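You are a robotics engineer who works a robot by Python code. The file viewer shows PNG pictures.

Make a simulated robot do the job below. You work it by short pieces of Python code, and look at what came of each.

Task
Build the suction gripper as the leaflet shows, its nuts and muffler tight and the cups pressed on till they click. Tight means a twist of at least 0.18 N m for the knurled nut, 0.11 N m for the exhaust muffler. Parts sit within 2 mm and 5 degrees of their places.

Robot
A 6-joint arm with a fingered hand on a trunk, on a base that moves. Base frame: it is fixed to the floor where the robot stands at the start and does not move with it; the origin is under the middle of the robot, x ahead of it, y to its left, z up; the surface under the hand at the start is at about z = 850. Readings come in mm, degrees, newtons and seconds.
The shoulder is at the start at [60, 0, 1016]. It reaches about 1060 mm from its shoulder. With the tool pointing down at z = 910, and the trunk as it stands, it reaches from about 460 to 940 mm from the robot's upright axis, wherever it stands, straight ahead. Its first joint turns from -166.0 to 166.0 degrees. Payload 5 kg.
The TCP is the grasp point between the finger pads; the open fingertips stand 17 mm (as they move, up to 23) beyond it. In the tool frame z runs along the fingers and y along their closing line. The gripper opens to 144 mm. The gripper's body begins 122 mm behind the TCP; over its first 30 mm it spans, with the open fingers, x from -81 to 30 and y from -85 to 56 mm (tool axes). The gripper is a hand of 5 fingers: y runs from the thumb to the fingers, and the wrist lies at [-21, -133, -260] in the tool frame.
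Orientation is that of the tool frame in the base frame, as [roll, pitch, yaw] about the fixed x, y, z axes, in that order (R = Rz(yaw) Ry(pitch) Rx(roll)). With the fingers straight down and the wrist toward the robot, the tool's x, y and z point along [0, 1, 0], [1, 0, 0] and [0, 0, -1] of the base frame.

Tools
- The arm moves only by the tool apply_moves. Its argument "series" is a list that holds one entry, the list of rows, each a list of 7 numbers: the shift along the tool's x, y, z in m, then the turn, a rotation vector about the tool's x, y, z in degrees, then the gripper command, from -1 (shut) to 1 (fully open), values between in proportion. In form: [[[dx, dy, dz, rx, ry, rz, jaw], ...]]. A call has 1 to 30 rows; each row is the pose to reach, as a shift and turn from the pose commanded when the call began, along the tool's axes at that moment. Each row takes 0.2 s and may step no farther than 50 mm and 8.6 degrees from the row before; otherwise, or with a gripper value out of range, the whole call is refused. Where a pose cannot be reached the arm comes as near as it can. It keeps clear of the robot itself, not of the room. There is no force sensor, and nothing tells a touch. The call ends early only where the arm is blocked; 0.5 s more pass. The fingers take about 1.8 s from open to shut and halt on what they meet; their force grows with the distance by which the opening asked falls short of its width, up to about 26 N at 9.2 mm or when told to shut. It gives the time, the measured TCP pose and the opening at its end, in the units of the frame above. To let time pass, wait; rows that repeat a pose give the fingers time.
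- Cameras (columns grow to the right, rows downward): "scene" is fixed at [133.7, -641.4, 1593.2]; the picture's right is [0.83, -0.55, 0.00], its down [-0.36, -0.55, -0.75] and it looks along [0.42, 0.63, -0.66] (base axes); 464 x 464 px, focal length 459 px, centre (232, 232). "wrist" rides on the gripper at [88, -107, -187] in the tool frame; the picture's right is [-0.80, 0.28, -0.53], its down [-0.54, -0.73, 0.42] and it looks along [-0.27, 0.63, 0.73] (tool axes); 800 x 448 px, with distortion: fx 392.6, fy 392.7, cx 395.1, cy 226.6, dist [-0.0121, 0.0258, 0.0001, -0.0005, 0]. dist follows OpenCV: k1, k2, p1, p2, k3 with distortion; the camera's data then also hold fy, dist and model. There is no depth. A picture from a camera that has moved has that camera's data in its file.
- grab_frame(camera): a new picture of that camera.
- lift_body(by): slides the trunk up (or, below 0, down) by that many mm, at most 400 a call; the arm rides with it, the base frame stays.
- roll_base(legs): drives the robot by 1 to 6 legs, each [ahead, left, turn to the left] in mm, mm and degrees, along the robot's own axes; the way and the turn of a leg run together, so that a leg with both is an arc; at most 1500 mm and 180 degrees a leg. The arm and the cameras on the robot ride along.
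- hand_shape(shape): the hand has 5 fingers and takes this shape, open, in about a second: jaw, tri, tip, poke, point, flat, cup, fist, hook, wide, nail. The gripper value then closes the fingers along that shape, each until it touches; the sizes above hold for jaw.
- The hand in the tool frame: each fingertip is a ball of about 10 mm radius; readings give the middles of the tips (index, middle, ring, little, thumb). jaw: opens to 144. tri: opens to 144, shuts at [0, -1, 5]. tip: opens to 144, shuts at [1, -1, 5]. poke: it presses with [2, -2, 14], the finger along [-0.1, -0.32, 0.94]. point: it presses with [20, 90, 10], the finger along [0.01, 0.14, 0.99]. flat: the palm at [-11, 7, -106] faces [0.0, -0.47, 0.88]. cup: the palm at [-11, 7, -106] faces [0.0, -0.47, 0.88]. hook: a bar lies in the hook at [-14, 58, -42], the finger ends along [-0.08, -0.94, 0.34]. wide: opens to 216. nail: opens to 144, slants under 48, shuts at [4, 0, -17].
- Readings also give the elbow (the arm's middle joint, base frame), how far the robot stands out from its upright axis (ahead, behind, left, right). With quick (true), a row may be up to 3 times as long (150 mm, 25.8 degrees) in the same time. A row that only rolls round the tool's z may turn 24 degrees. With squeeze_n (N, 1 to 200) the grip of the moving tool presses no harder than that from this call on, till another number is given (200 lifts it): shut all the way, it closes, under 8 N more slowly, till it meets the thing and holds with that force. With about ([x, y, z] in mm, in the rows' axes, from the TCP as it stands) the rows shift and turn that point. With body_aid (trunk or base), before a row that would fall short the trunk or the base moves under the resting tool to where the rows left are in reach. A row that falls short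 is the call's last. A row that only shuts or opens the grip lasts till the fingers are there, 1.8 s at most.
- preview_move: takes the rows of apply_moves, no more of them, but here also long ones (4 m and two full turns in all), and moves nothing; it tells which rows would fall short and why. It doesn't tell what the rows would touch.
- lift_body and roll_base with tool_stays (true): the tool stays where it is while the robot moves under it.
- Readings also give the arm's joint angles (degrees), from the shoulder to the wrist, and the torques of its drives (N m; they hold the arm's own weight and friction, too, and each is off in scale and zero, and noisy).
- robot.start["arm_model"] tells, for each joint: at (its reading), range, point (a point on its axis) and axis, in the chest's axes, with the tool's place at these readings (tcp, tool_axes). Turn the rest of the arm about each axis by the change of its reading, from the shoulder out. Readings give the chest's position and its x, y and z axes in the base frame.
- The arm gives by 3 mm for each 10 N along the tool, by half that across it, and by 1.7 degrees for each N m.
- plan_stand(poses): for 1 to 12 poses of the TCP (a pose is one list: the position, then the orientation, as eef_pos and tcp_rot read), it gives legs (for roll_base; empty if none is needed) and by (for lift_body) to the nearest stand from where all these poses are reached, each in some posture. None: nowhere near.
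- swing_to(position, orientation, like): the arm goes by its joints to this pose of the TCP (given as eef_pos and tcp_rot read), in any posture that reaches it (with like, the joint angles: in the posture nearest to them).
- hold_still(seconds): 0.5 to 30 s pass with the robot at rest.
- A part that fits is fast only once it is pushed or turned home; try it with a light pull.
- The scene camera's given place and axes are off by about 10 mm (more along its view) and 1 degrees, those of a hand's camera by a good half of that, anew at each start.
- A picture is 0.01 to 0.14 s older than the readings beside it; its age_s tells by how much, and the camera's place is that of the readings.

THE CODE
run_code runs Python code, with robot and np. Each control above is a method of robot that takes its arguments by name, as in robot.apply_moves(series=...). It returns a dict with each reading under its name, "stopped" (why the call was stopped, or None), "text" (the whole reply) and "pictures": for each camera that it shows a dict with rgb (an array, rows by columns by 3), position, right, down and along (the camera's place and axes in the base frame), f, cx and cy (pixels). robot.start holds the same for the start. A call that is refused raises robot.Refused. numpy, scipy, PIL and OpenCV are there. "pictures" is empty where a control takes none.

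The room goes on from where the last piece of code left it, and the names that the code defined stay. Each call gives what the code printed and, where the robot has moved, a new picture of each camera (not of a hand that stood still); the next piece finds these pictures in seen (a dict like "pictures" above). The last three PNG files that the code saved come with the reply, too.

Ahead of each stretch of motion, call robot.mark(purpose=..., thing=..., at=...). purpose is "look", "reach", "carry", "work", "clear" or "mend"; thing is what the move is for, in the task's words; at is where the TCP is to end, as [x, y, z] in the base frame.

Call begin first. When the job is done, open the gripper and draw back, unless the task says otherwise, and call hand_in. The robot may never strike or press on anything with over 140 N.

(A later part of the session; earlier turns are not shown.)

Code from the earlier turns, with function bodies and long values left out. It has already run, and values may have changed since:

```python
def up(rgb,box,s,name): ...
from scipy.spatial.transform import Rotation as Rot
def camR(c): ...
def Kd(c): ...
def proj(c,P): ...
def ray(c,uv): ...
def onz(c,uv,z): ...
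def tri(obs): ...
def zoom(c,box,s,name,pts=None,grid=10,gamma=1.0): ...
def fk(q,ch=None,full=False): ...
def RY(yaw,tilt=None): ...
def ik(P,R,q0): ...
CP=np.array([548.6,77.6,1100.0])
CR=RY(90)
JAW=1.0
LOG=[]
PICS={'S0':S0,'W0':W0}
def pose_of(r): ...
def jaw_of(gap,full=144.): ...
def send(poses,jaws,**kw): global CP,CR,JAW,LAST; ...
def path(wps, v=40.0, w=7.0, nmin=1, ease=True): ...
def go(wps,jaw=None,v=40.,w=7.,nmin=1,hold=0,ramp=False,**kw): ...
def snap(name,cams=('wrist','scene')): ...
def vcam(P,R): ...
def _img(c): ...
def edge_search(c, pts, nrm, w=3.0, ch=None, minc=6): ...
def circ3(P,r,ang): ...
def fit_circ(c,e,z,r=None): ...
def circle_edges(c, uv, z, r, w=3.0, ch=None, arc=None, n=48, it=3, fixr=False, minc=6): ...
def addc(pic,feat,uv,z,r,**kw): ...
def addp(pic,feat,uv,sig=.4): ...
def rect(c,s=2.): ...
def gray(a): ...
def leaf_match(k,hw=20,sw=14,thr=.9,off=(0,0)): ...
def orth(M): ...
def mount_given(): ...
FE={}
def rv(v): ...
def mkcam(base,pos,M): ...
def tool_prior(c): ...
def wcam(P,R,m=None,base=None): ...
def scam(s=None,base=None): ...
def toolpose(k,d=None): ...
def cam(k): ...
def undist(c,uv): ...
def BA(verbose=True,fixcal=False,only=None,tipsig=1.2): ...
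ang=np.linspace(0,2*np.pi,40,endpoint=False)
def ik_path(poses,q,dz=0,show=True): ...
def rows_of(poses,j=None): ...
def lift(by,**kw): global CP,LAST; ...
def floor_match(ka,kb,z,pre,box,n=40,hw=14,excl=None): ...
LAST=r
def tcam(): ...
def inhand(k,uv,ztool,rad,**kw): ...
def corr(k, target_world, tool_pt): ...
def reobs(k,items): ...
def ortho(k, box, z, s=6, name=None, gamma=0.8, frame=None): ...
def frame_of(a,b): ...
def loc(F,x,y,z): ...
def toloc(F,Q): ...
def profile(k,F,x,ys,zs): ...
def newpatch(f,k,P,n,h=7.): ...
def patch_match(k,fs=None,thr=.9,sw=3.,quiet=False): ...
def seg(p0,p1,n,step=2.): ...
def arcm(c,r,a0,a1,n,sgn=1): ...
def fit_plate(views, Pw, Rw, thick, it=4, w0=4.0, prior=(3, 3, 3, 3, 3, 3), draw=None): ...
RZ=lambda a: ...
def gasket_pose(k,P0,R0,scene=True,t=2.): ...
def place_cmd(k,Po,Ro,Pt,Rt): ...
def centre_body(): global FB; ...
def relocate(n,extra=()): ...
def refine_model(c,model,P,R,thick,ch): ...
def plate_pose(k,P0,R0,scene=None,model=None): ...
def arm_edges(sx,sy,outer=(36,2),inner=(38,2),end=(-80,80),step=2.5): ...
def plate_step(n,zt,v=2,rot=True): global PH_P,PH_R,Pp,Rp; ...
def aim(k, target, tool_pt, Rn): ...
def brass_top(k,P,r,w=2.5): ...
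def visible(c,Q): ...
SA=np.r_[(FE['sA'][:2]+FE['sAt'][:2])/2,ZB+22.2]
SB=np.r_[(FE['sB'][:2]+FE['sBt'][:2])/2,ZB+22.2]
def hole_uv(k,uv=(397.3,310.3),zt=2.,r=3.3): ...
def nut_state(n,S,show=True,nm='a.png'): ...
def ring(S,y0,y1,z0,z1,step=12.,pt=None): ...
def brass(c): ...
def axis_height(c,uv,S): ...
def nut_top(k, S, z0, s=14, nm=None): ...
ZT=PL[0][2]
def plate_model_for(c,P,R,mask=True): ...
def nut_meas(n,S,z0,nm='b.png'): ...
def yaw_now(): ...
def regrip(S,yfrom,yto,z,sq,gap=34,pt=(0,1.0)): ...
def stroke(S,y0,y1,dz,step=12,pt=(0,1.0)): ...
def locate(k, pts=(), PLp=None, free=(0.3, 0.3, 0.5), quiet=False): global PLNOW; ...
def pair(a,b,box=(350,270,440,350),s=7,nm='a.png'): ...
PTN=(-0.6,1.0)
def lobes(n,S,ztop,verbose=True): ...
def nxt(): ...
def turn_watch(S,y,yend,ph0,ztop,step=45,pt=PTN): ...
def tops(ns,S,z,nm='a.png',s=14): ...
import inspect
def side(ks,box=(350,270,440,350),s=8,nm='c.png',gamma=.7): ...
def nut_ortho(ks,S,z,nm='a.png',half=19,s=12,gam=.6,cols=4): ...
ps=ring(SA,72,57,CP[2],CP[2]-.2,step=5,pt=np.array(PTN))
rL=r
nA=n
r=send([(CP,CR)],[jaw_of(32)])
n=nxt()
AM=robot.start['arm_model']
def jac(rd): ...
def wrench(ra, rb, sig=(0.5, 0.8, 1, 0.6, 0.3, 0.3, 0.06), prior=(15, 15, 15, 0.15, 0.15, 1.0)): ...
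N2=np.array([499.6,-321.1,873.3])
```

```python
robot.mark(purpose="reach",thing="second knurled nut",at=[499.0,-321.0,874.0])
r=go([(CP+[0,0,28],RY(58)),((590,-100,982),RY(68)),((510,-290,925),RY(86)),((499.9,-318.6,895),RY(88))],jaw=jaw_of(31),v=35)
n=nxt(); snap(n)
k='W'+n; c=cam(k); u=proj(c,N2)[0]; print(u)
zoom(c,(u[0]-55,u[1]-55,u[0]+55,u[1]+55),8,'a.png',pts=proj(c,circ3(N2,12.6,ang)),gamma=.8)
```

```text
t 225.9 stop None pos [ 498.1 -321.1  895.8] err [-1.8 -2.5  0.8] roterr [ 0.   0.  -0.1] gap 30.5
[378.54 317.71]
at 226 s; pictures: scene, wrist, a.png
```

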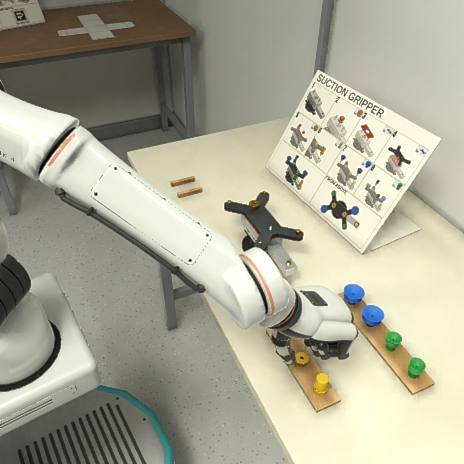

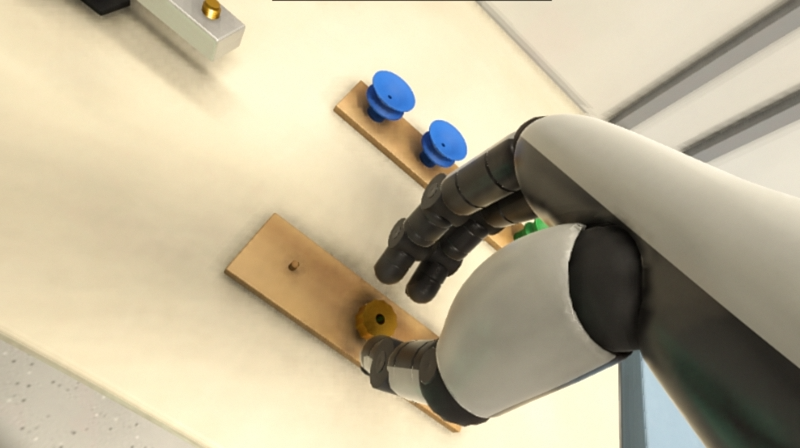

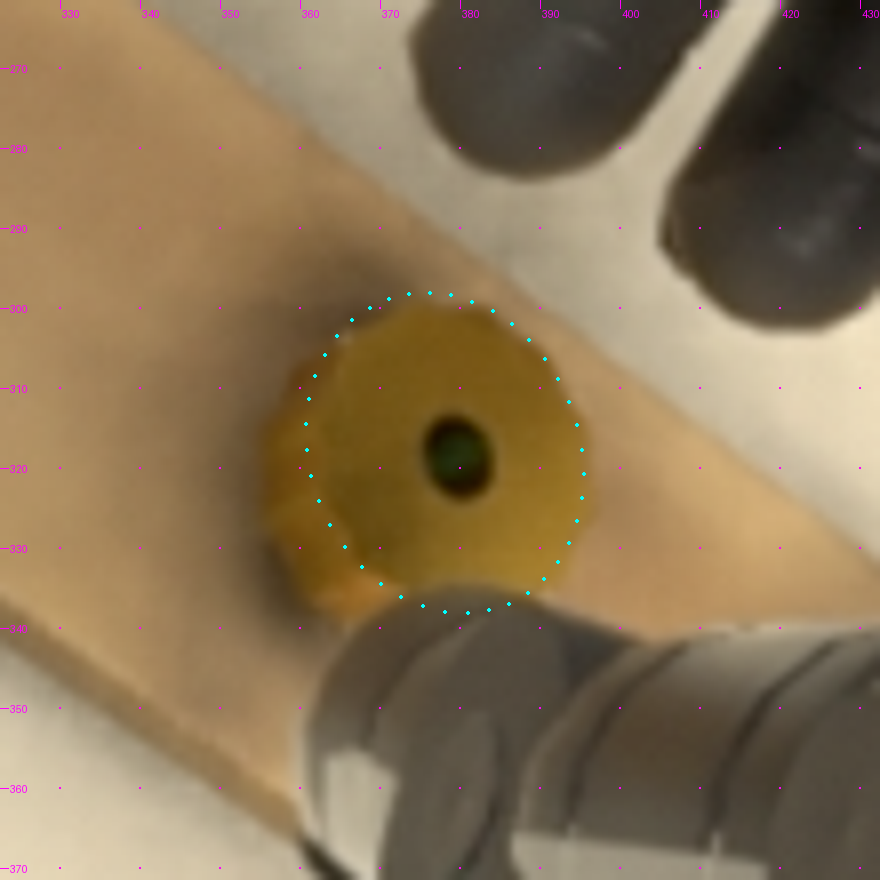

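```python
e,Pc,rr,sd=circle_edges(c,(379.7,318.6),873.3,3.3,w=2,fixr=True); print(Pc,sd,toolpose(k)[0])
cmd=aim(k,np.r_[Pc[:2],873.3],(0,1,0),RY(88)); cmd[2]=872.2; print(cmd)
r=go([(cmd,RY(88))],v=8,nmin=3)
r=send([(CP,CR)]*3,[-1]*3,squeeze_n=8); print(r['fingertips'])
robot.mark(purpose="carry",thing="second knurled nut",at=[618.1,-55.9,956.0])
if r['finger_gap']>12:
    r=go([(CP+[0,0,16],CR)],v=6,nmin=3); print(r['fingertips'])
n=nxt(); snap(n); k='W'+n
e,Pn,rr,sd,ci=inhand(k,(396,310),1.85,3.3,w=3,fixr=True); print(Pn,sd)
zoom(PICS[k],(340,260,450,370),8,'a.png',pts=e,gamma=.8)
```

```text
[ 499.44 -322.15  873.3 ] 0.04794498973906852 [ 497.9  -322.11  896.1 ]
[ 500.44 -318.61  872.2 ]
t 227.2 stop None pos [ 500.  -320.8  874.7] err [-0.44 -2.19  2.5 ] roterr [ 0.2  -0.11 -0.3 ] gap 30.5
t 229.1 stop None pos [ 500.6 -321.5  876.1] err [ 0.16 -2.89  3.9 ] roterr [ 0.2  -0.11 -0.3 ] gap 14.7
[[11.2, 17.3, 5.8], [-12.1, 17.4, 6.1], [-35.9, -8.6, -89.3], [-53.0, -9.0, -96.9], [0.2, -20.3, 3.9]]
t 230.4 stop None pos [ 499.2 -319.8  890. ] err [-1.24 -1.19  1.8 ] roterr [ 0.1 -0.1 -0.2] gap 14.7
[[11.2, 17.3, 5.8], [-12.1, 17.4, 6.1], [-36.6, -7.4, -92.8], [-51.8, -7.2, -100.4], [0.2, -20.3, 3.9]]
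[-0.08  0.65  1.85] 0.040337970239563294
at 230 s; pictures: scene, wrist, a.png
```

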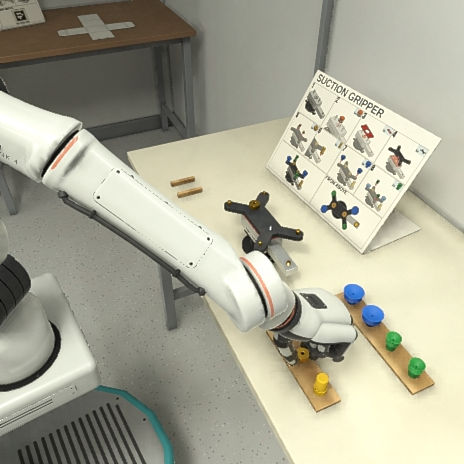

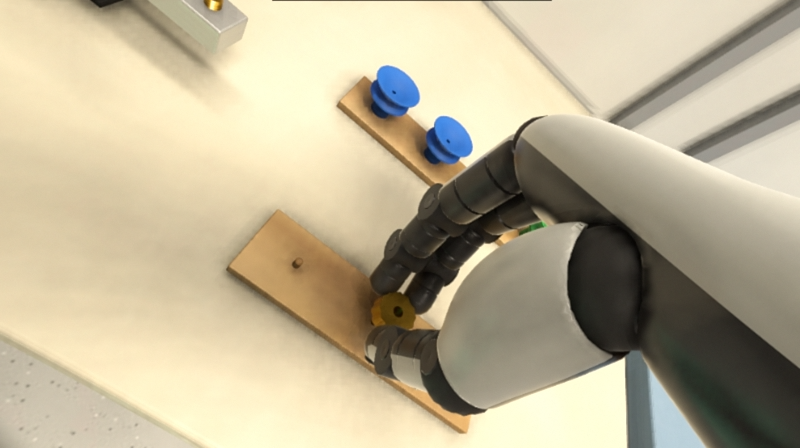

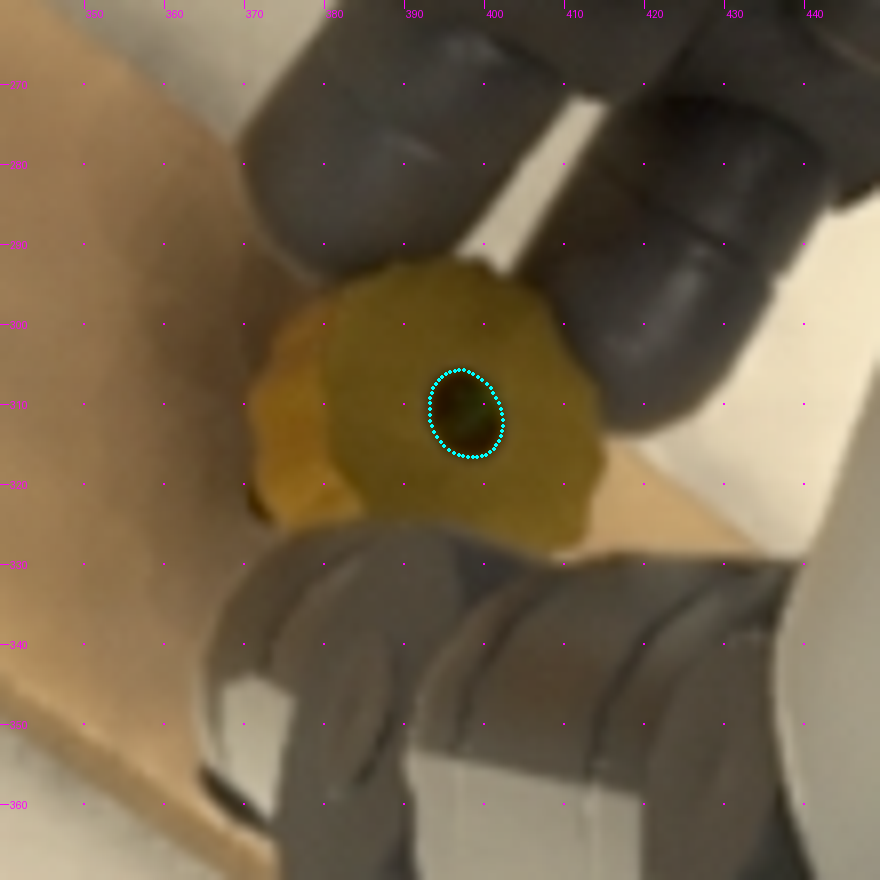

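```python
NUT=np.array([-0.08,0.65,1.85])
r=go([((515,-285,940),RY(100)),((570,-160,985),RY(145)),((617,-62,978),RY(182)),((620.0,-54.7,966),RY(186))],v=32,w=7.5); print(r['fingertips'])
n=nxt(); snap(n); k='W'+n
e,Pn,rr,sd,ci=inhand(k,(397,311),1.85,3.3,w=3,fixr=True); print(Pn,sd)
nut_state(n,SB)
```

```text
t 234.8 stop None pos [619.3 -55.3 966.9] err [-0.7 -0.6  0.9] roterr [-0.1  -0.01 -0.1 ] gap 14.7
[[11.2, 17.3, 5.8], [-12.1, 17.4, 6.1], [-36.6, -7.4, -92.8], [-51.8, -7.2, -100.4], [0.2, -20.3, 3.9]]
[-0.29  0.34  1.85] 0.18074913028470221
W88 located [-0.27  0.68  0.09 -0.    0.   -0.   -0.25  0.06 -0.12  0.17] n 39 rms 0.27
88 pose-cmd [-0.91 -1.77  1.05] bottom-tip [0.99 0.05 7.32] TCP-tip [ 0.96 -0.56 25.17] yaw -174.0
at 235 s; pictures: scene, wrist, a.png
```

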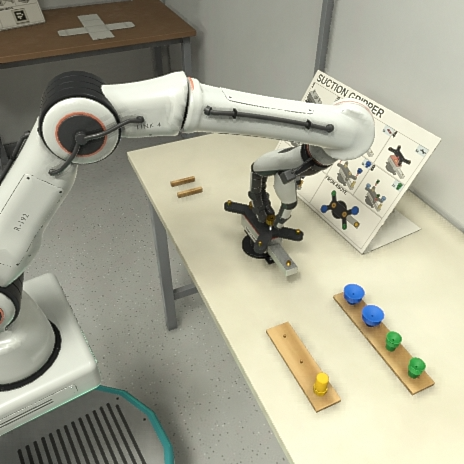

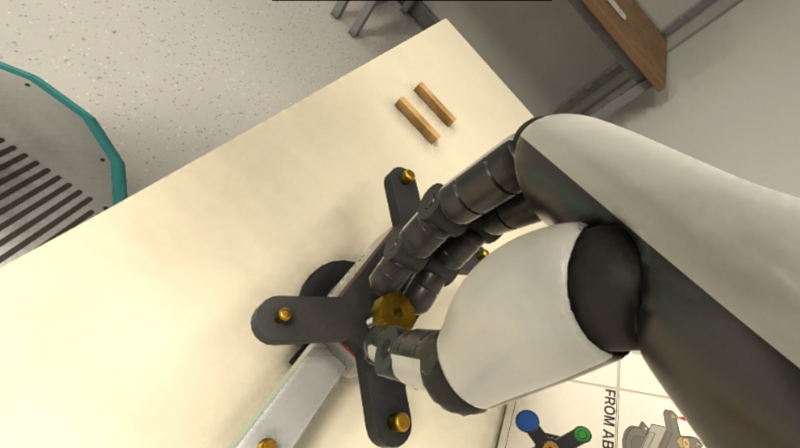

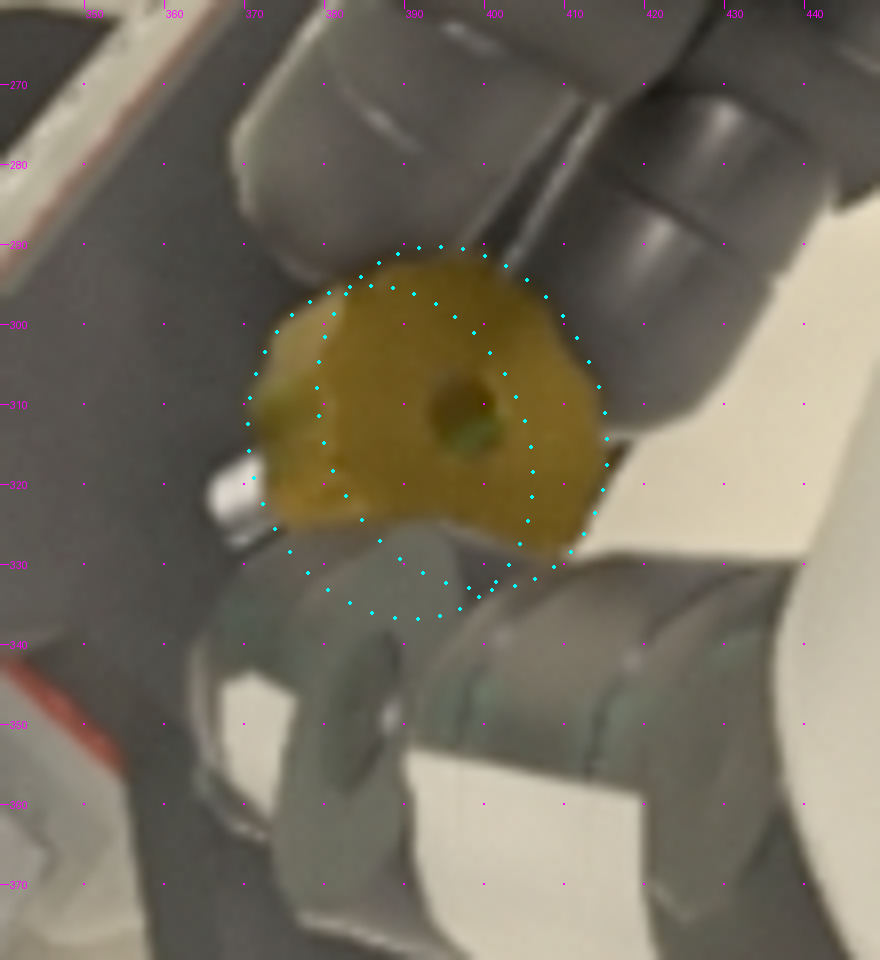

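```python
r=go([((619.2,-54.6,960),CR),((619.2,-54.6,954.0),CR)],v=3.5); print(r['fingertips'])
n=nxt(); snap(n); k='W'+n
e,Pn,rr,sd,ci=inhand(k,(397,311),1.85,3.3,w=3,fixr=True); print(Pn,sd)
nut_state(n,SB); nut_meas(n,SB,ZT+18.7); lobes(n,SB,ZT+18.7)
```

```text
t 235.9 stop None pos [619.  -57.6 955. ] err [-0.2 -3.   1. ] roterr [ 0.   0.  -0.1] gap 14.8
[[12.8, 17.1, 6.3], [-12.1, 17.4, 6.1], [-36.6, -7.4, -92.8], [-51.8, -7.2, -100.4], [0.2, -20.3, 3.9]]
[-0.22  0.74  1.85] 0.18998617017609015
W89 located [-1.11  1.38  0.25 -0.03 -0.    0.   -0.27  0.15 -0.15  0.17] n 35 rms 0.2
89 pose-cmd [-1.37 -1.63  1.75] bottom-tip [-0.26  0.31 -3.98] TCP-tip [-0.29 -0.32 13.87] yaw -174.0
W89 located [-1.11  1.38  0.25 -0.03 -0.    0.   -0.27  0.15 -0.15  0.17] n 35 rms 0.2
89 nut top over plate 19.37 side 0.37 sd 0.19 TCP over plate 20.86 TCP-axis [-0.29 -0.32] pose-cmd [-1.37 -1.63  1.75] yaw -174.0
89 r 12.69 off [-0.11  0.1 ] amp 0.23 phase world 21.0 phase in hand 15.0 n 139
at 236 s; pictures: scene, wrist, a.png
```

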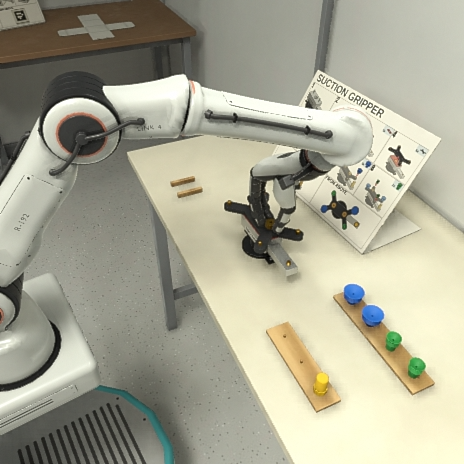

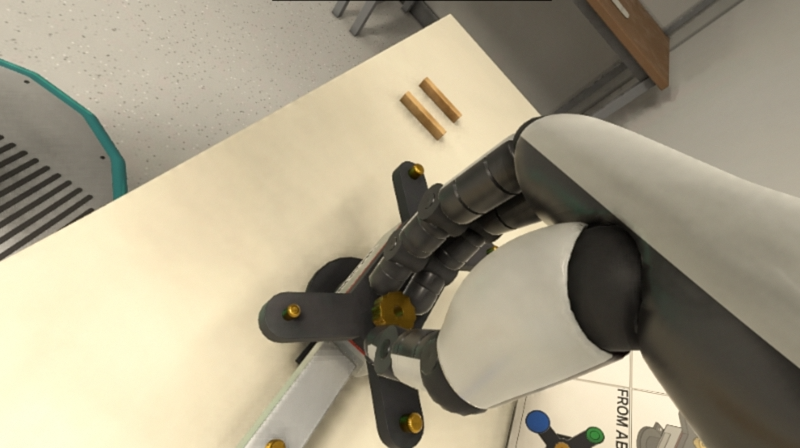

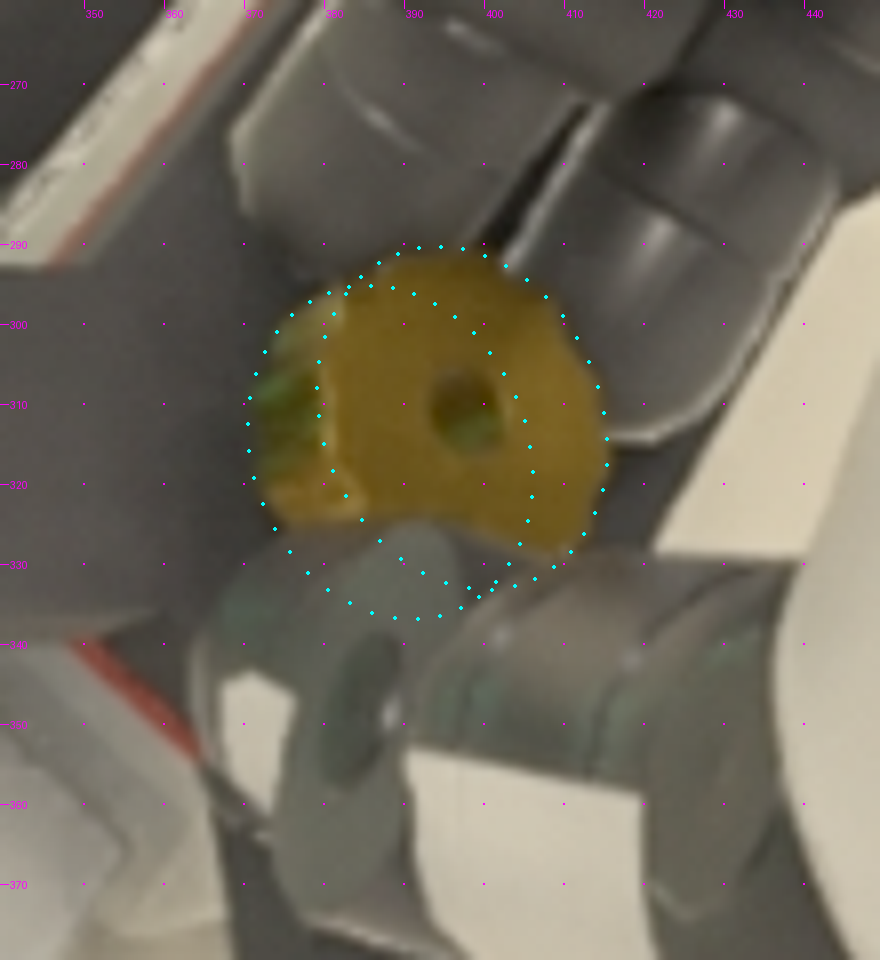

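```python
robot.mark(purpose="work",thing="second knurled nut",at=[618.1,-55.9,953.0])
ps=ring(SB,186,150,953.6,952.6,step=12,pt=NUT)+ring(SB,150,-44,952.6,951.9,step=14,pt=NUT)
r=send(ps,[-1]*len(ps)); print(r['fingertips'])
n=nxt(); snap(n); nut_meas(n,SB,ZT+18.); lobes(n,SB,ZT+18.); side([n])
```

```text
t 240.6 stop None pos [620.5 -54.9 953. ] err [ 0.37 -1.5   1.1 ] roterr [-0.14 -0.    0.1 ] gap 16.2
[[12.8, 17.1, 6.3], [-13.0, 17.7, 3.8], [-35.2, -7.2, -93.1], [-51.8, -7.2, -100.4], [0.2, -20.3, 3.9]]
W90 located [-1.42  0.13  0.21 -0.    0.01  0.01 -0.29  0.16 -0.03 -0.04] n 31 rms 0.2
90 nut top over plate 18.64 side -1.0 sd 0.04 TCP over plate 18.89 TCP-axis [0.78 1.62] pose-cmd [-1.23 -0.89  1.88] yaw -43.9
90 r 12.44 off [-0.6   0.96] amp 0.24 phase world 1.8 phase in hand 15.7 n 183
at 241 s; pictures: scene, wrist, c.png
```

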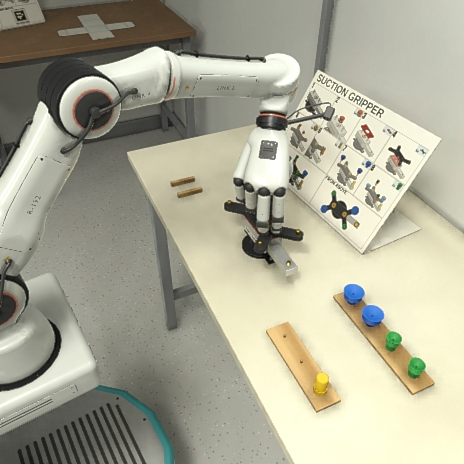

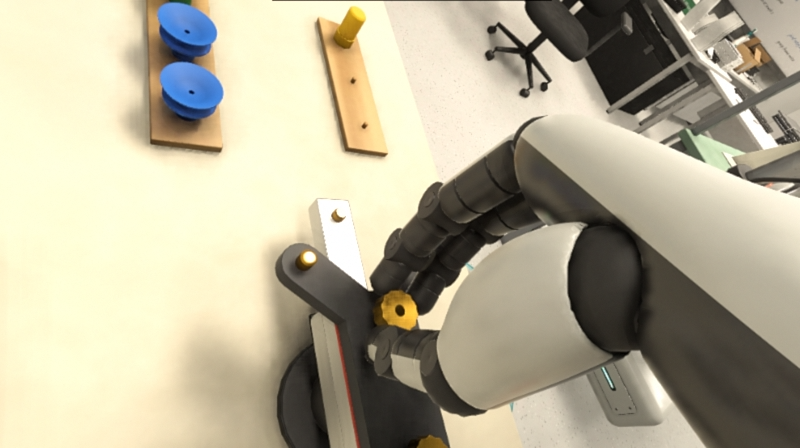

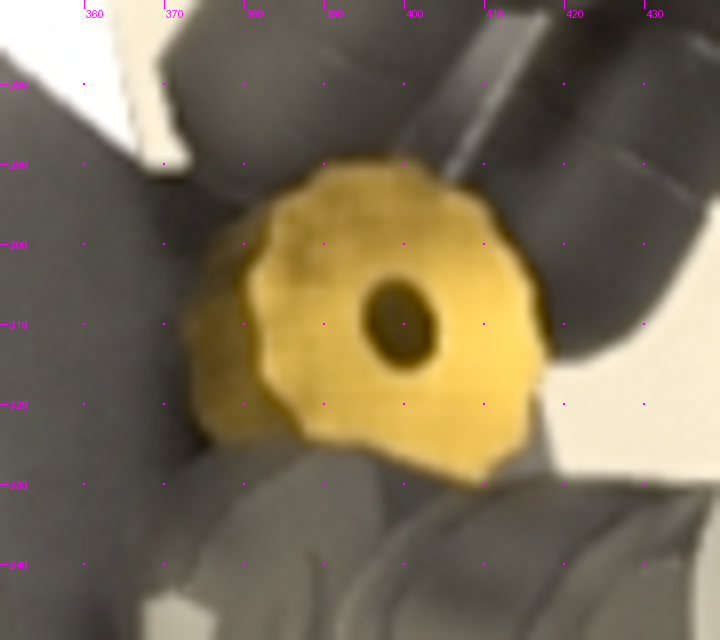

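```python
def cycle(S,z,ztop,sq=8,y1=188,y2=-44,dz=-.3,pt=PTN,gap=31,meas=True):
    global n
    y0=np.degrees(np.arctan2(CR[1,0],CR[0,0]))
    if y0<-100: y0+=360
    send([(CP,CR)],[jaw_of(gap)])
    ps=ring(S,y0,y1,CP[2]+.8,z,step=20,pt=np.array(pt)); send(ps,[JAW]*len(ps))
    r=send([(CP,CR)],[-1],squeeze_n=sq); print('  tips',r['fingertips'][0],r['fingertips'][1],r['fingertips'][4])
    if not 11<r['finger_gap']<21: print('odd grip'); return False
    ps=ring(S,y1,y2,z,z+dz,step=15,pt=np.array(pt)); r=send(ps,[-1]*len(ps)); print('  tips',r['fingertips'][0],r['fingertips'][1],r['fingertips'][4])
    n=nxt(); snap(n,('wrist',))
    if meas: nut_meas(n,S,ZT+ztop); lobes(n,S,ZT+ztop)
    return r['stopped'] is None and 11<r['finger_gap']<21
ok=cycle(SB,952.2,17.7); ks=[n]
if ok: ok=cycle(SB,952.0,17.0); ks.append(n)
side(ks)
```

```text
t 242.1 stop None pos [619.1 -53.9 952. ] err [-1.03 -0.5   0.1 ] roterr [0.14 0.   0.1 ] gap 30.2
t 245.9 stop None pos [618.8 -55.9 953.2] err [-0.37 -1.01  1.  ] roterr [ 0.14 -0.28  0.1 ] gap 30.5
t 247.8 stop None pos [618.8 -55.8 953.3] err [-0.37 -0.91  1.1 ] roterr [-0.04  0.3  -0.1 ] gap 11.6
  tips [11.2, 12.7, 5.0] [-13.0, 15.1, 4.6] [-0.6, -16.5, 3.7]
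t 252.3 stop None pos [619.6 -54.5 954.3] err [-1.15 -0.99  2.4 ] roterr [ 0.07  0.07 -0.2 ] gap 10.5
  tips [12.6, 13.7, 5.8] [-12.8, 15.4, 5.5] [0.3, -15.8, 4.1]
W91 located [-0.91  0.85  0.2  -0.    0.01  0.01 -0.33  0.14 -0.13 -0.18] n 31 rms 0.28
91 nut top over plate 17.57 side -0.85 sd 0.06 TCP over plate 18.57 TCP-axis [1.84 2.14] pose-cmd [-0.78 -0.26  1.57] yaw -44.2
91 r 12.35 off [0.25 0.75] amp 0.2 phase world 21.7 phase in hand 5.9 n 105
at 252 s; pictures: scene, wrist, c.png
```

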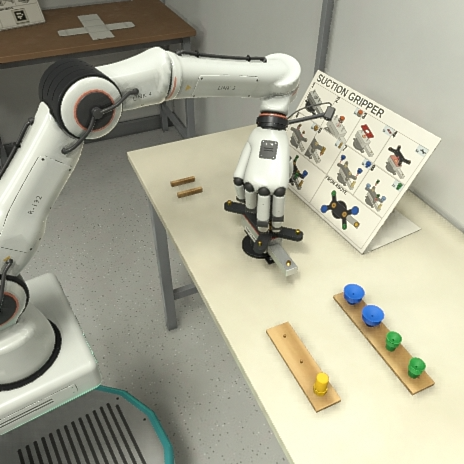

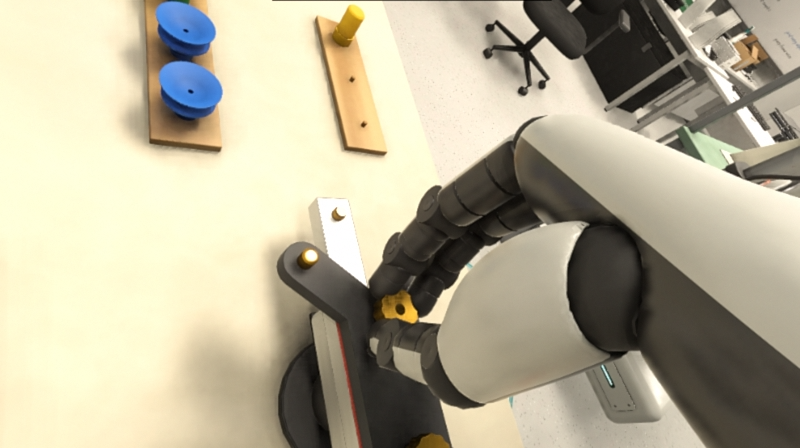

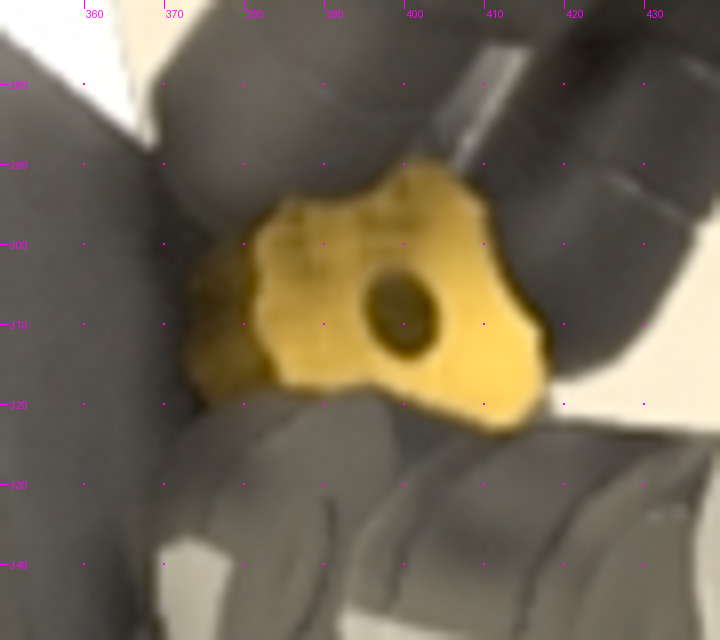

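```python
src=inspect.getsource(cycle).replace("11<r","6<r"); exec(src)
ks=[]
for z,zt in [(952.0,17.0),(951.9,16.4),(951.8,15.8)]:
    ok=cycle(SB,z,zt,sq=7.9 if False else 8); ks.append(n)
    if not ok: break
side(ks,s=6)
```

```text
t 254.6 stop None pos [618.9 -56.3 953.2] err [-1.85 -2.79  1.3 ] roterr [-0.    0.14  0.1 ] gap 29.1
t 258.6 stop None pos [617.6 -56.4 954. ] err [-1.57 -1.51  2.  ] roterr [ 0.2   0.03 -0.2 ] gap 29.4
t 259.9 stop None pos [618.6 -58.  953.6] err [-0.57 -3.11  1.6 ] roterr [ 0.17  0.23 -0.3 ] gap 14.6
  tips [12.7, 16.8, 6.3] [-12.0, 19.2, 5.1] [-0.1, -20.3, 4.8]
t 264.4 stop None pos [619.7 -54.1 953.4] err [-1.05 -0.59  1.7 ] roterr [-0.56 -0.15  0.1 ] gap 11.6
  tips [12.8, 12.5, 5.1] [-12.1, 15.9, 5.5] [-2.0, -16.9, 3.0]
W92 located [-0.5   0.39  0.18 -0.01  0.   -0.   -0.36  0.1  -0.08  0.22] n 32 rms 0.13
92 nut top over plate 17.21 side -0.89 sd 0.04 TCP over plate 18.19 TCP-axis [1.96 1.44] pose-cmd [-0.66 -0.97  1.39] yaw -43.9
92 r 12.25 off [0.09 0.85] amp 0.43 phase world 29.7 phase in hand 13.6 n 100
t 265.9 stop None pos [619.3 -54.5 953.3] err [-1.45 -0.99  1.6 ] roterr [-0.21 -0.07  0.1 ] gap 30.9
t 269.9 stop None pos [616.7 -56.1 954.1] err [-2.47 -1.21  2.2 ] roterr [-0.01  0.1  -0.2 ] gap 31.4
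t 271.0 stop None pos [617.9 -56.  953.6] err [-1.27 -1.11  1.7 ] roterr [ 0.2   0.03 -0.1 ] gap 17.8
  tips [12.0, 18.0, 5.6] [-11.7, 18.3, 6.7] [0.2, -20.9, 3.8]
t 275.5 stop None pos [619.1 -55.  952.6] err [-1.65 -1.49  1.  ] roterr [-0.35 -0.22  0.1 ] gap 19.2
  tips [13.6, 16.1, 5.5] [-13.4, 16.8, 5.7] [-0.3, -20.9, 4.0]
W93 located [-1.11  0.89  0.26 -0.    0.01  0.01 -0.32  0.15 -0.14  0.06] n 29 rms 0.09
93 nut top over plate 16.56 side -0.85 sd 0.04 TCP over plate 18.16 TCP-axis [0.68 0.77] pose-cmd [-1.95 -1.63  1.45] yaw -44.0
93 r 12.41 off [-0.26  0.93] amp 0.3 phase world 7.4 phase in hand 21.4 n 181
t 277.0 stop None pos [618.9 -54.7 952.5] err [-1.85 -1.19  0.9 ] roterr [0.07 0.07 0.1 ] gap 32.4
t 281.1 stop None pos [618.1 -56.2 952.8] err [-1.07 -1.31  1.  ] roterr [ 0.13 -0.18  0.  ] gap 33.1
t 282.4 stop None pos [618.4 -57.  952.9] err [-0.77 -2.11  1.1 ] roterr [ 0.1   0.01 -0.1 ] gap 20.0
  tips [11.4, 18.9, 5.1] [-12.9, 18.2, 6.2] [-0.1, -20.6, 4.2]
t 286.8 stop None pos [617.8 -53.7 953.3] err [-2.95 -0.19  1.8 ] roterr [-0.42 -0.01  0.1 ] gap 16.9
  tips [11.8, 17.3, 5.5] [-12.0, 17.0, 4.9] [-1.1, -19.2, 3.9]
W94 located [ 0.42  0.03 -0.24 -0.02 -0.   -0.01 -0.32 -0.09 -0.01  0.07] n 30 rms 0.11
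94 nut top over plate 16.35 side -1.15 sd 0.05 TCP over plate 18.02 TCP-axis [1.04 1.87] pose-cmd [-1.59 -0.53  1.41] yaw -43.9
94 r 12.39 off [-0.38  1.15] amp 0.3 phase world 28.1 phase in hand 12.0 n 159
at 287 s; pictures: scene, wrist, c.png
```

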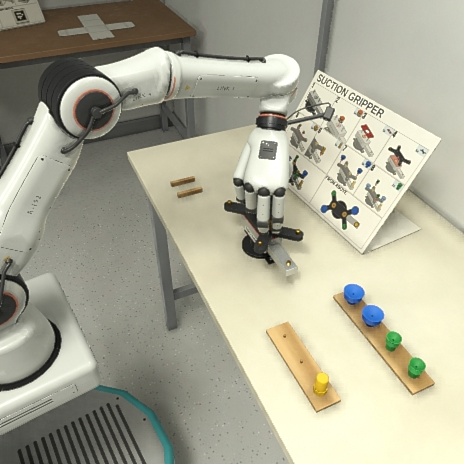

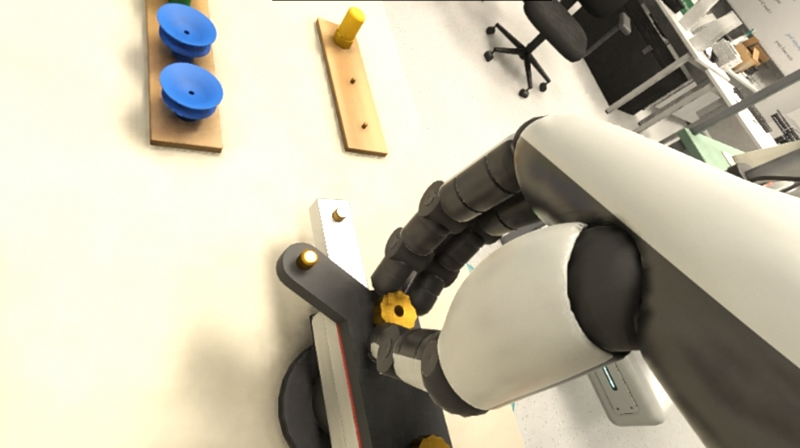

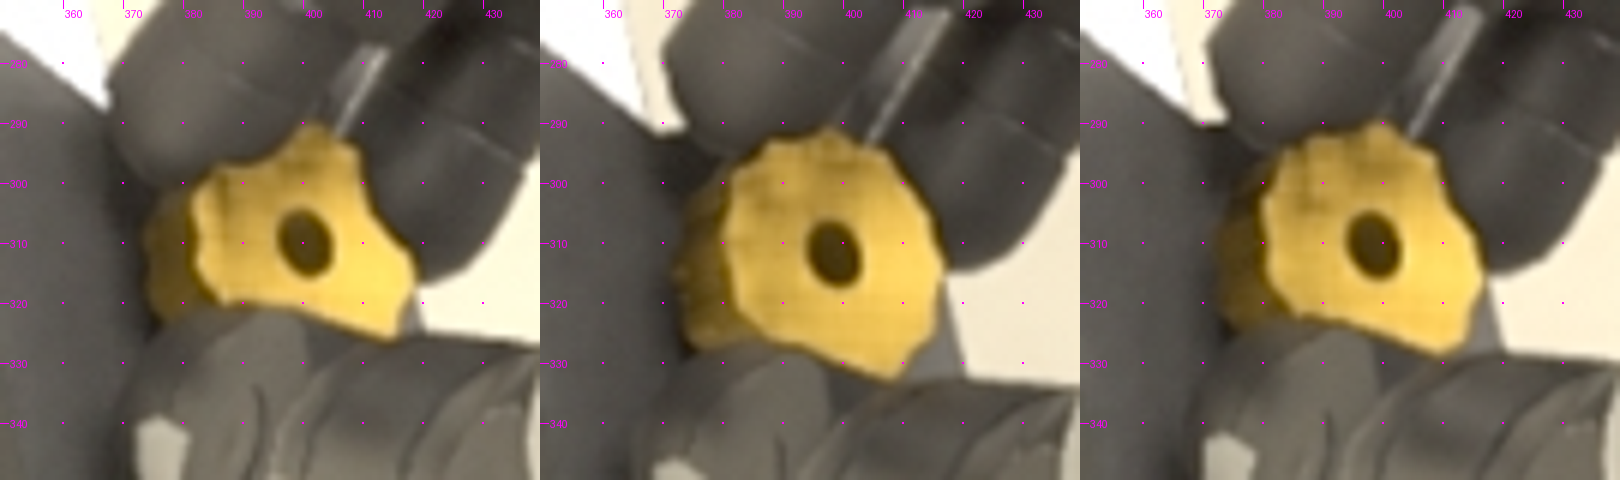

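```python
ks=[]
for z,zt in [(951.7,15.5),(951.6,15.0)]:
    ok=cycle(SB,z,zt,sq=9,dz=-.2); ks.append(n)
    if not ok: break
side(ks,s=7)
```

```text
t 288.3 stop None pos [617.7 -54.2 953.4] err [-3.05 -0.69  1.9 ] roterr [0.14 0.14 0.2 ] gap 31.2
t 292.3 stop None pos [617.8 -55.8 952.7] err [-1.37 -0.91  1.  ] roterr [ 0.2   0.03 -0.2 ] gap 31.2
t 294.2 stop None pos [617.5 -56.5 952. ] err [-1.67 -1.61  0.3 ] roterr [ 0.28  0.14 -0.3 ] gap 17.3
  tips [12.1, 16.6, 6.6] [-13.1, 18.5, 5.6] [-0.2, -20.4, 3.5]
t 298.7 stop None pos [618.6 -54.4 952.9] err [-2.15 -0.89  1.4 ] roterr [-0.07 -0.07  0.2 ] gap 16.6
  tips [12.1, 16.6, 6.6] [-13.1, 18.5, 5.6] [-0.2, -20.4, 3.5]
W95 located [-0.28  0.39  0.24 -0.01  0.   -0.   -0.38  0.06 -0.09  0.15] n 31 rms 0.28
95 nut top over plate 15.37 side -0.72 sd 0.04 TCP over plate 17.49 TCP-axis [0.9 1.3] pose-cmd [-1.72 -1.1   0.88] yaw -43.8
95 r 12.29 off [0.04 0.72] amp 0.21 phase world 9.1 phase in hand 22.9 n 155
t 300.8 stop None pos [619.3 -55.9 953.1] err [-1.45 -2.39  1.6 ] roterr [ 0.  -0.   0.3] gap 30.3
t 304.8 stop None pos [619.  -56.3 952.6] err [-0.17 -1.41  1.  ] roterr [ 0.31 -0.06 -0.1 ] gap 30.2
t 306.1 stop None pos [618.5 -56.5 952.6] err [-0.67 -1.61  1.  ] roterr [ 0.3   0.04 -0.2 ] gap 11.6
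  tips [12.8, 14.0, 6.7] [-12.1, 16.0, 5.7] [-0.1, -18.2, 3.4]
t 310.6 stop None pos [619.8 -55.8 953.1] err [-0.95 -2.29  1.7 ] roterr [-0.42 -0.43 -0.  ] gap 10.5
  tips [12.0, 11.0, 5.0] [-13.3, 16.3, 5.1] [-0.4, -16.8, 3.9]
W96 located [ 0.04  0.09  0.02 -0.01  0.    0.01 -0.37 -0.01 -0.02 -0.4 ] n 31 rms 0.25
96 nut top over plate 14.93 side -0.72 sd 0.05 TCP over plate 18.52 TCP-axis [2.39 0.29] pose-cmd [-0.24 -2.12  2.01] yaw -44.0
96 r 12.44 off [0.11 0.86] amp 0.31 phase world 21.2 phase in hand 5.2 n 86
at 311 s; pictures: scene, wrist, c.png
```

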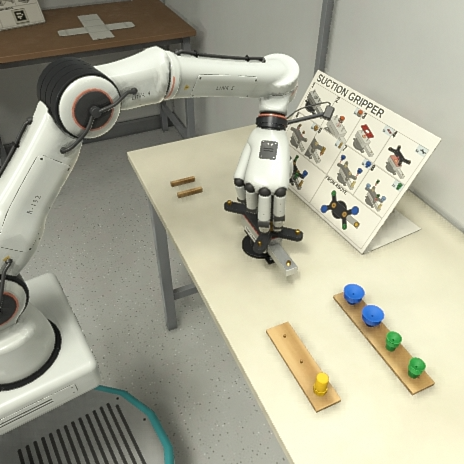

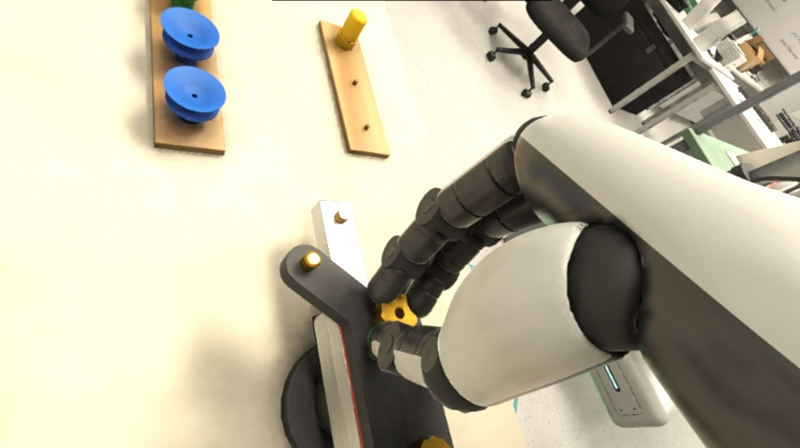

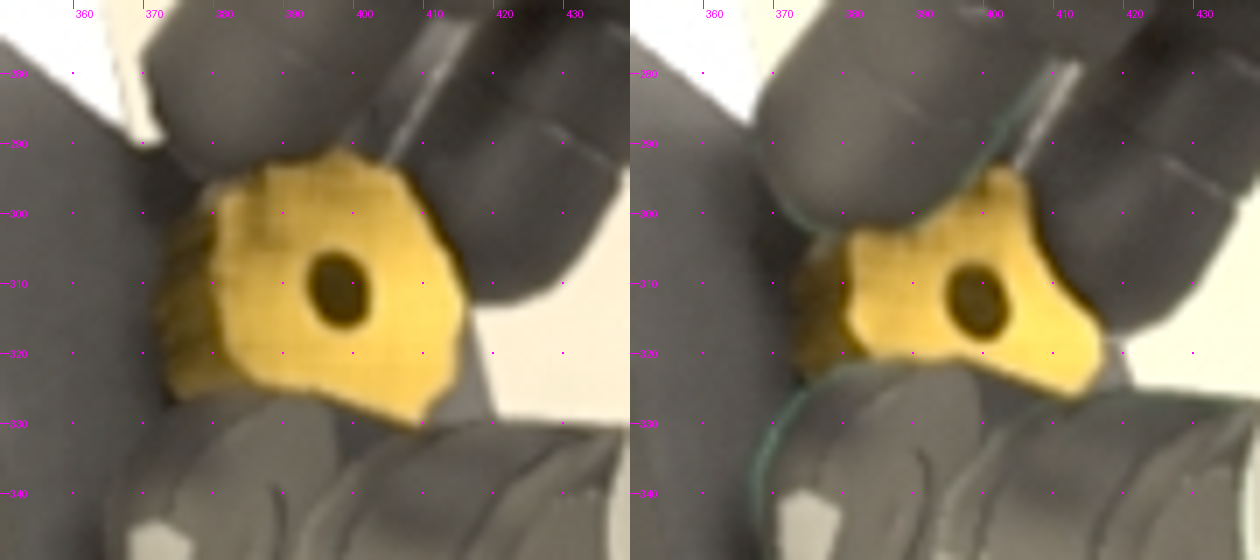

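```python
rL=LAST
r=send([(CP,CR)],[jaw_of(31)]); print(wrench(rL,r), rL['tcp_rot'], r['tcp_rot'])
n=nxt(); snap(n,('wrist',)); nut_meas(n,SB,ZT+14.8); lobes(n,SB,ZT+14.8)
for i in range(len(LOG)-30,len(LOG)):
    if LOG[i-1][2]==-1 and LOG[i][2]>-1: print(LOG[i][3]['time'],wrench(LOG[i-1][3],LOG[i][3])[0])
side([n])
```

```text
t 312.1 stop None pos [620.  -54.7 952.6] err [-0.75 -1.19  1.2 ] roterr [ 0.   -0.14 -0.1 ] gap 30.0
(array([ 0.19, -1.38, -0.78,  0.  , -0.  ,  0.01]), array([1.43, 0.72, 1.25, 0.14, 0.15, 0.11])) [180.0, -0.6, -44.0] [-179.9, -0.1, -44.1]
W97 located [-0.31  0.39  0.02 -0.    0.01  0.01 -0.31  0.07 -0.08 -0.33] n 29 rms 0.27
97 nut top over plate 14.96 side -0.71 sd 0.05 TCP over plate 18.2 TCP-axis [1.62 0.96] pose-cmd [-1.   -1.45  1.7 ] yaw -44.0
97 r 12.52 off [-0.26  0.7 ] amp 0.29 phase world 22.7 phase in hand 6.7 n 175
242.1 [-0.1  -1.55 -2.29  0.05  0.02  0.04]
254.6 [-1.84 -0.17  1.71  0.1   0.02 -0.17]
265.9 [ 0.89 -3.41 -0.6   0.04  0.    0.01]
277.0 [ 0.31 -4.05  2.52  0.1  -0.01 -0.05]
288.3 [ 2.59 -2.74 -0.73 -0.06 -0.02 -0.17]
300.8 [-1.16  0.09  0.92 -0.02 -0.02  0.12]
312.1 [ 0.19 -1.38 -0.78  0.   -0.    0.01]
at 312 s; pictures: scene, wrist, c.png
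```

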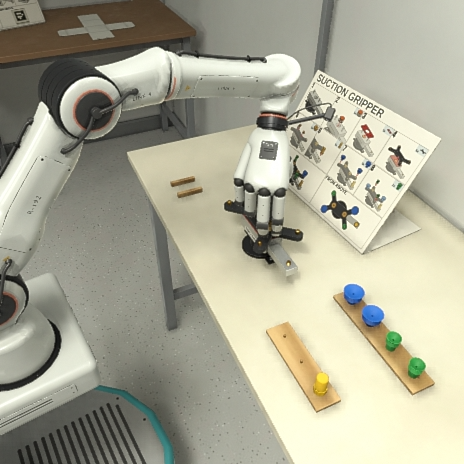

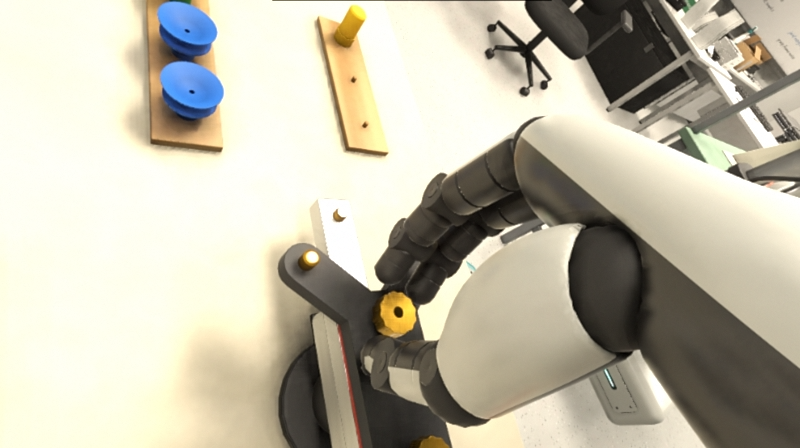

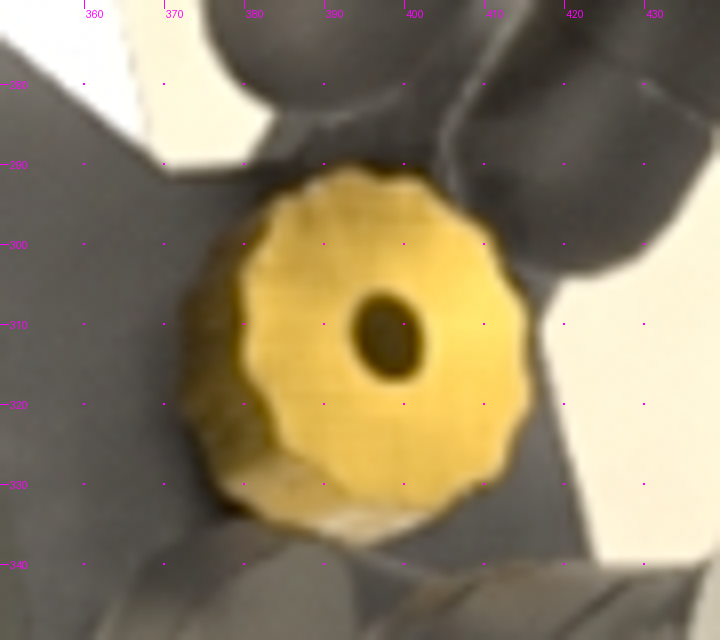

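```python
ps=ring(SB,-44,188,CP[2]+.8,951.5,step=20,pt=np.array(PTN)); r=send(ps,[JAW]*len(ps)); r0=r
r=send([(CP,CR)],[-1],squeeze_n=13); print('  tips',r['fingertips'][0],r['fingertips'][1],r['fingertips'][4])
n=nxt(); snap(n,('wrist',)); nut_meas(n,SB,ZT+14.5); lobes(n,SB,ZT+14.4); nA=n
if r['finger_gap']>8:
    ps=ring(SB,188,113,951.5,951.3,step=12,pt=np.array(PTN)); r=send(ps,[-1]*len(ps)); print('  tips',r['fingertips'][0],r['fingertips'][1],r['fingertips'][4],r['joint torques'])
    n=nxt(); snap(n,('wrist',)); nut_meas(n,SB,ZT+14.5); lobes(n,SB,ZT+14.4)
nut_ortho(['97',nA,n],SB+[0,.5,0],ZT+14.4,s=13)
```

```text
t 316.1 stop None pos [617.7 -57.2 952.8] err [-1.47 -2.31  1.3 ] roterr [ 0.21 -0.07 -0.2 ] gap 30.6
t 317.2 stop None pos [616.9 -56.5 953.2] err [-2.27 -1.61  1.7 ] roterr [ 0.31 -0.06 -0.2 ] gap 16.3
  tips [12.2, 16.4, 5.9] [-12.3, 17.9, 6.0] [-0.2, -20.9, 4.0]
W98 located [ 0.26  1.38 -0.03 -0.02  0.   -0.   -0.26 -0.06 -0.15  0.  ] n 33 rms 0.16
98 nut top over plate 15.27 side 0.26 sd 0.22 TCP over plate 17.87 TCP-axis [-0.55 -0.77] pose-cmd [-1.6  -1.8   1.26] yaw -172.2
98 r 12.63 off [-0.19  0.51] amp 0.24 phase world 20.5 phase in hand 12.7 n 131
t 319.1 stop None pos [616.3 -55.  953.2] err [-2.17 -1.35  1.9 ] roterr [ 0.18  0.08 -0.1 ] gap 13.6
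  tips [12.1, 15.0, 5.5] [-12.4, 16.1, 6.2] [-2.1, -17.3, 4.1] [0.02, -23.26, -0.43, -16.57, 1.31, -1.28, 0.2]
W99 located [-0.42  0.31  0.73 -0.01 -0.02  0.01 -0.3   0.09 -0.07 -0.12] n 77 rms 0.14
99 nut top over plate 14.31 side 0.6 sd 0.08 TCP over plate 18.13 TCP-axis [-2.11  0.74] pose-cmd [-2.45 -1.52  1.73] yaw 112.9
99 r 12.61 off [0.01 0.46] amp 0.32 phase world 4.8 phase in hand 11.9 n 90
at 319 s; pictures: scene, wrist, a.png
```

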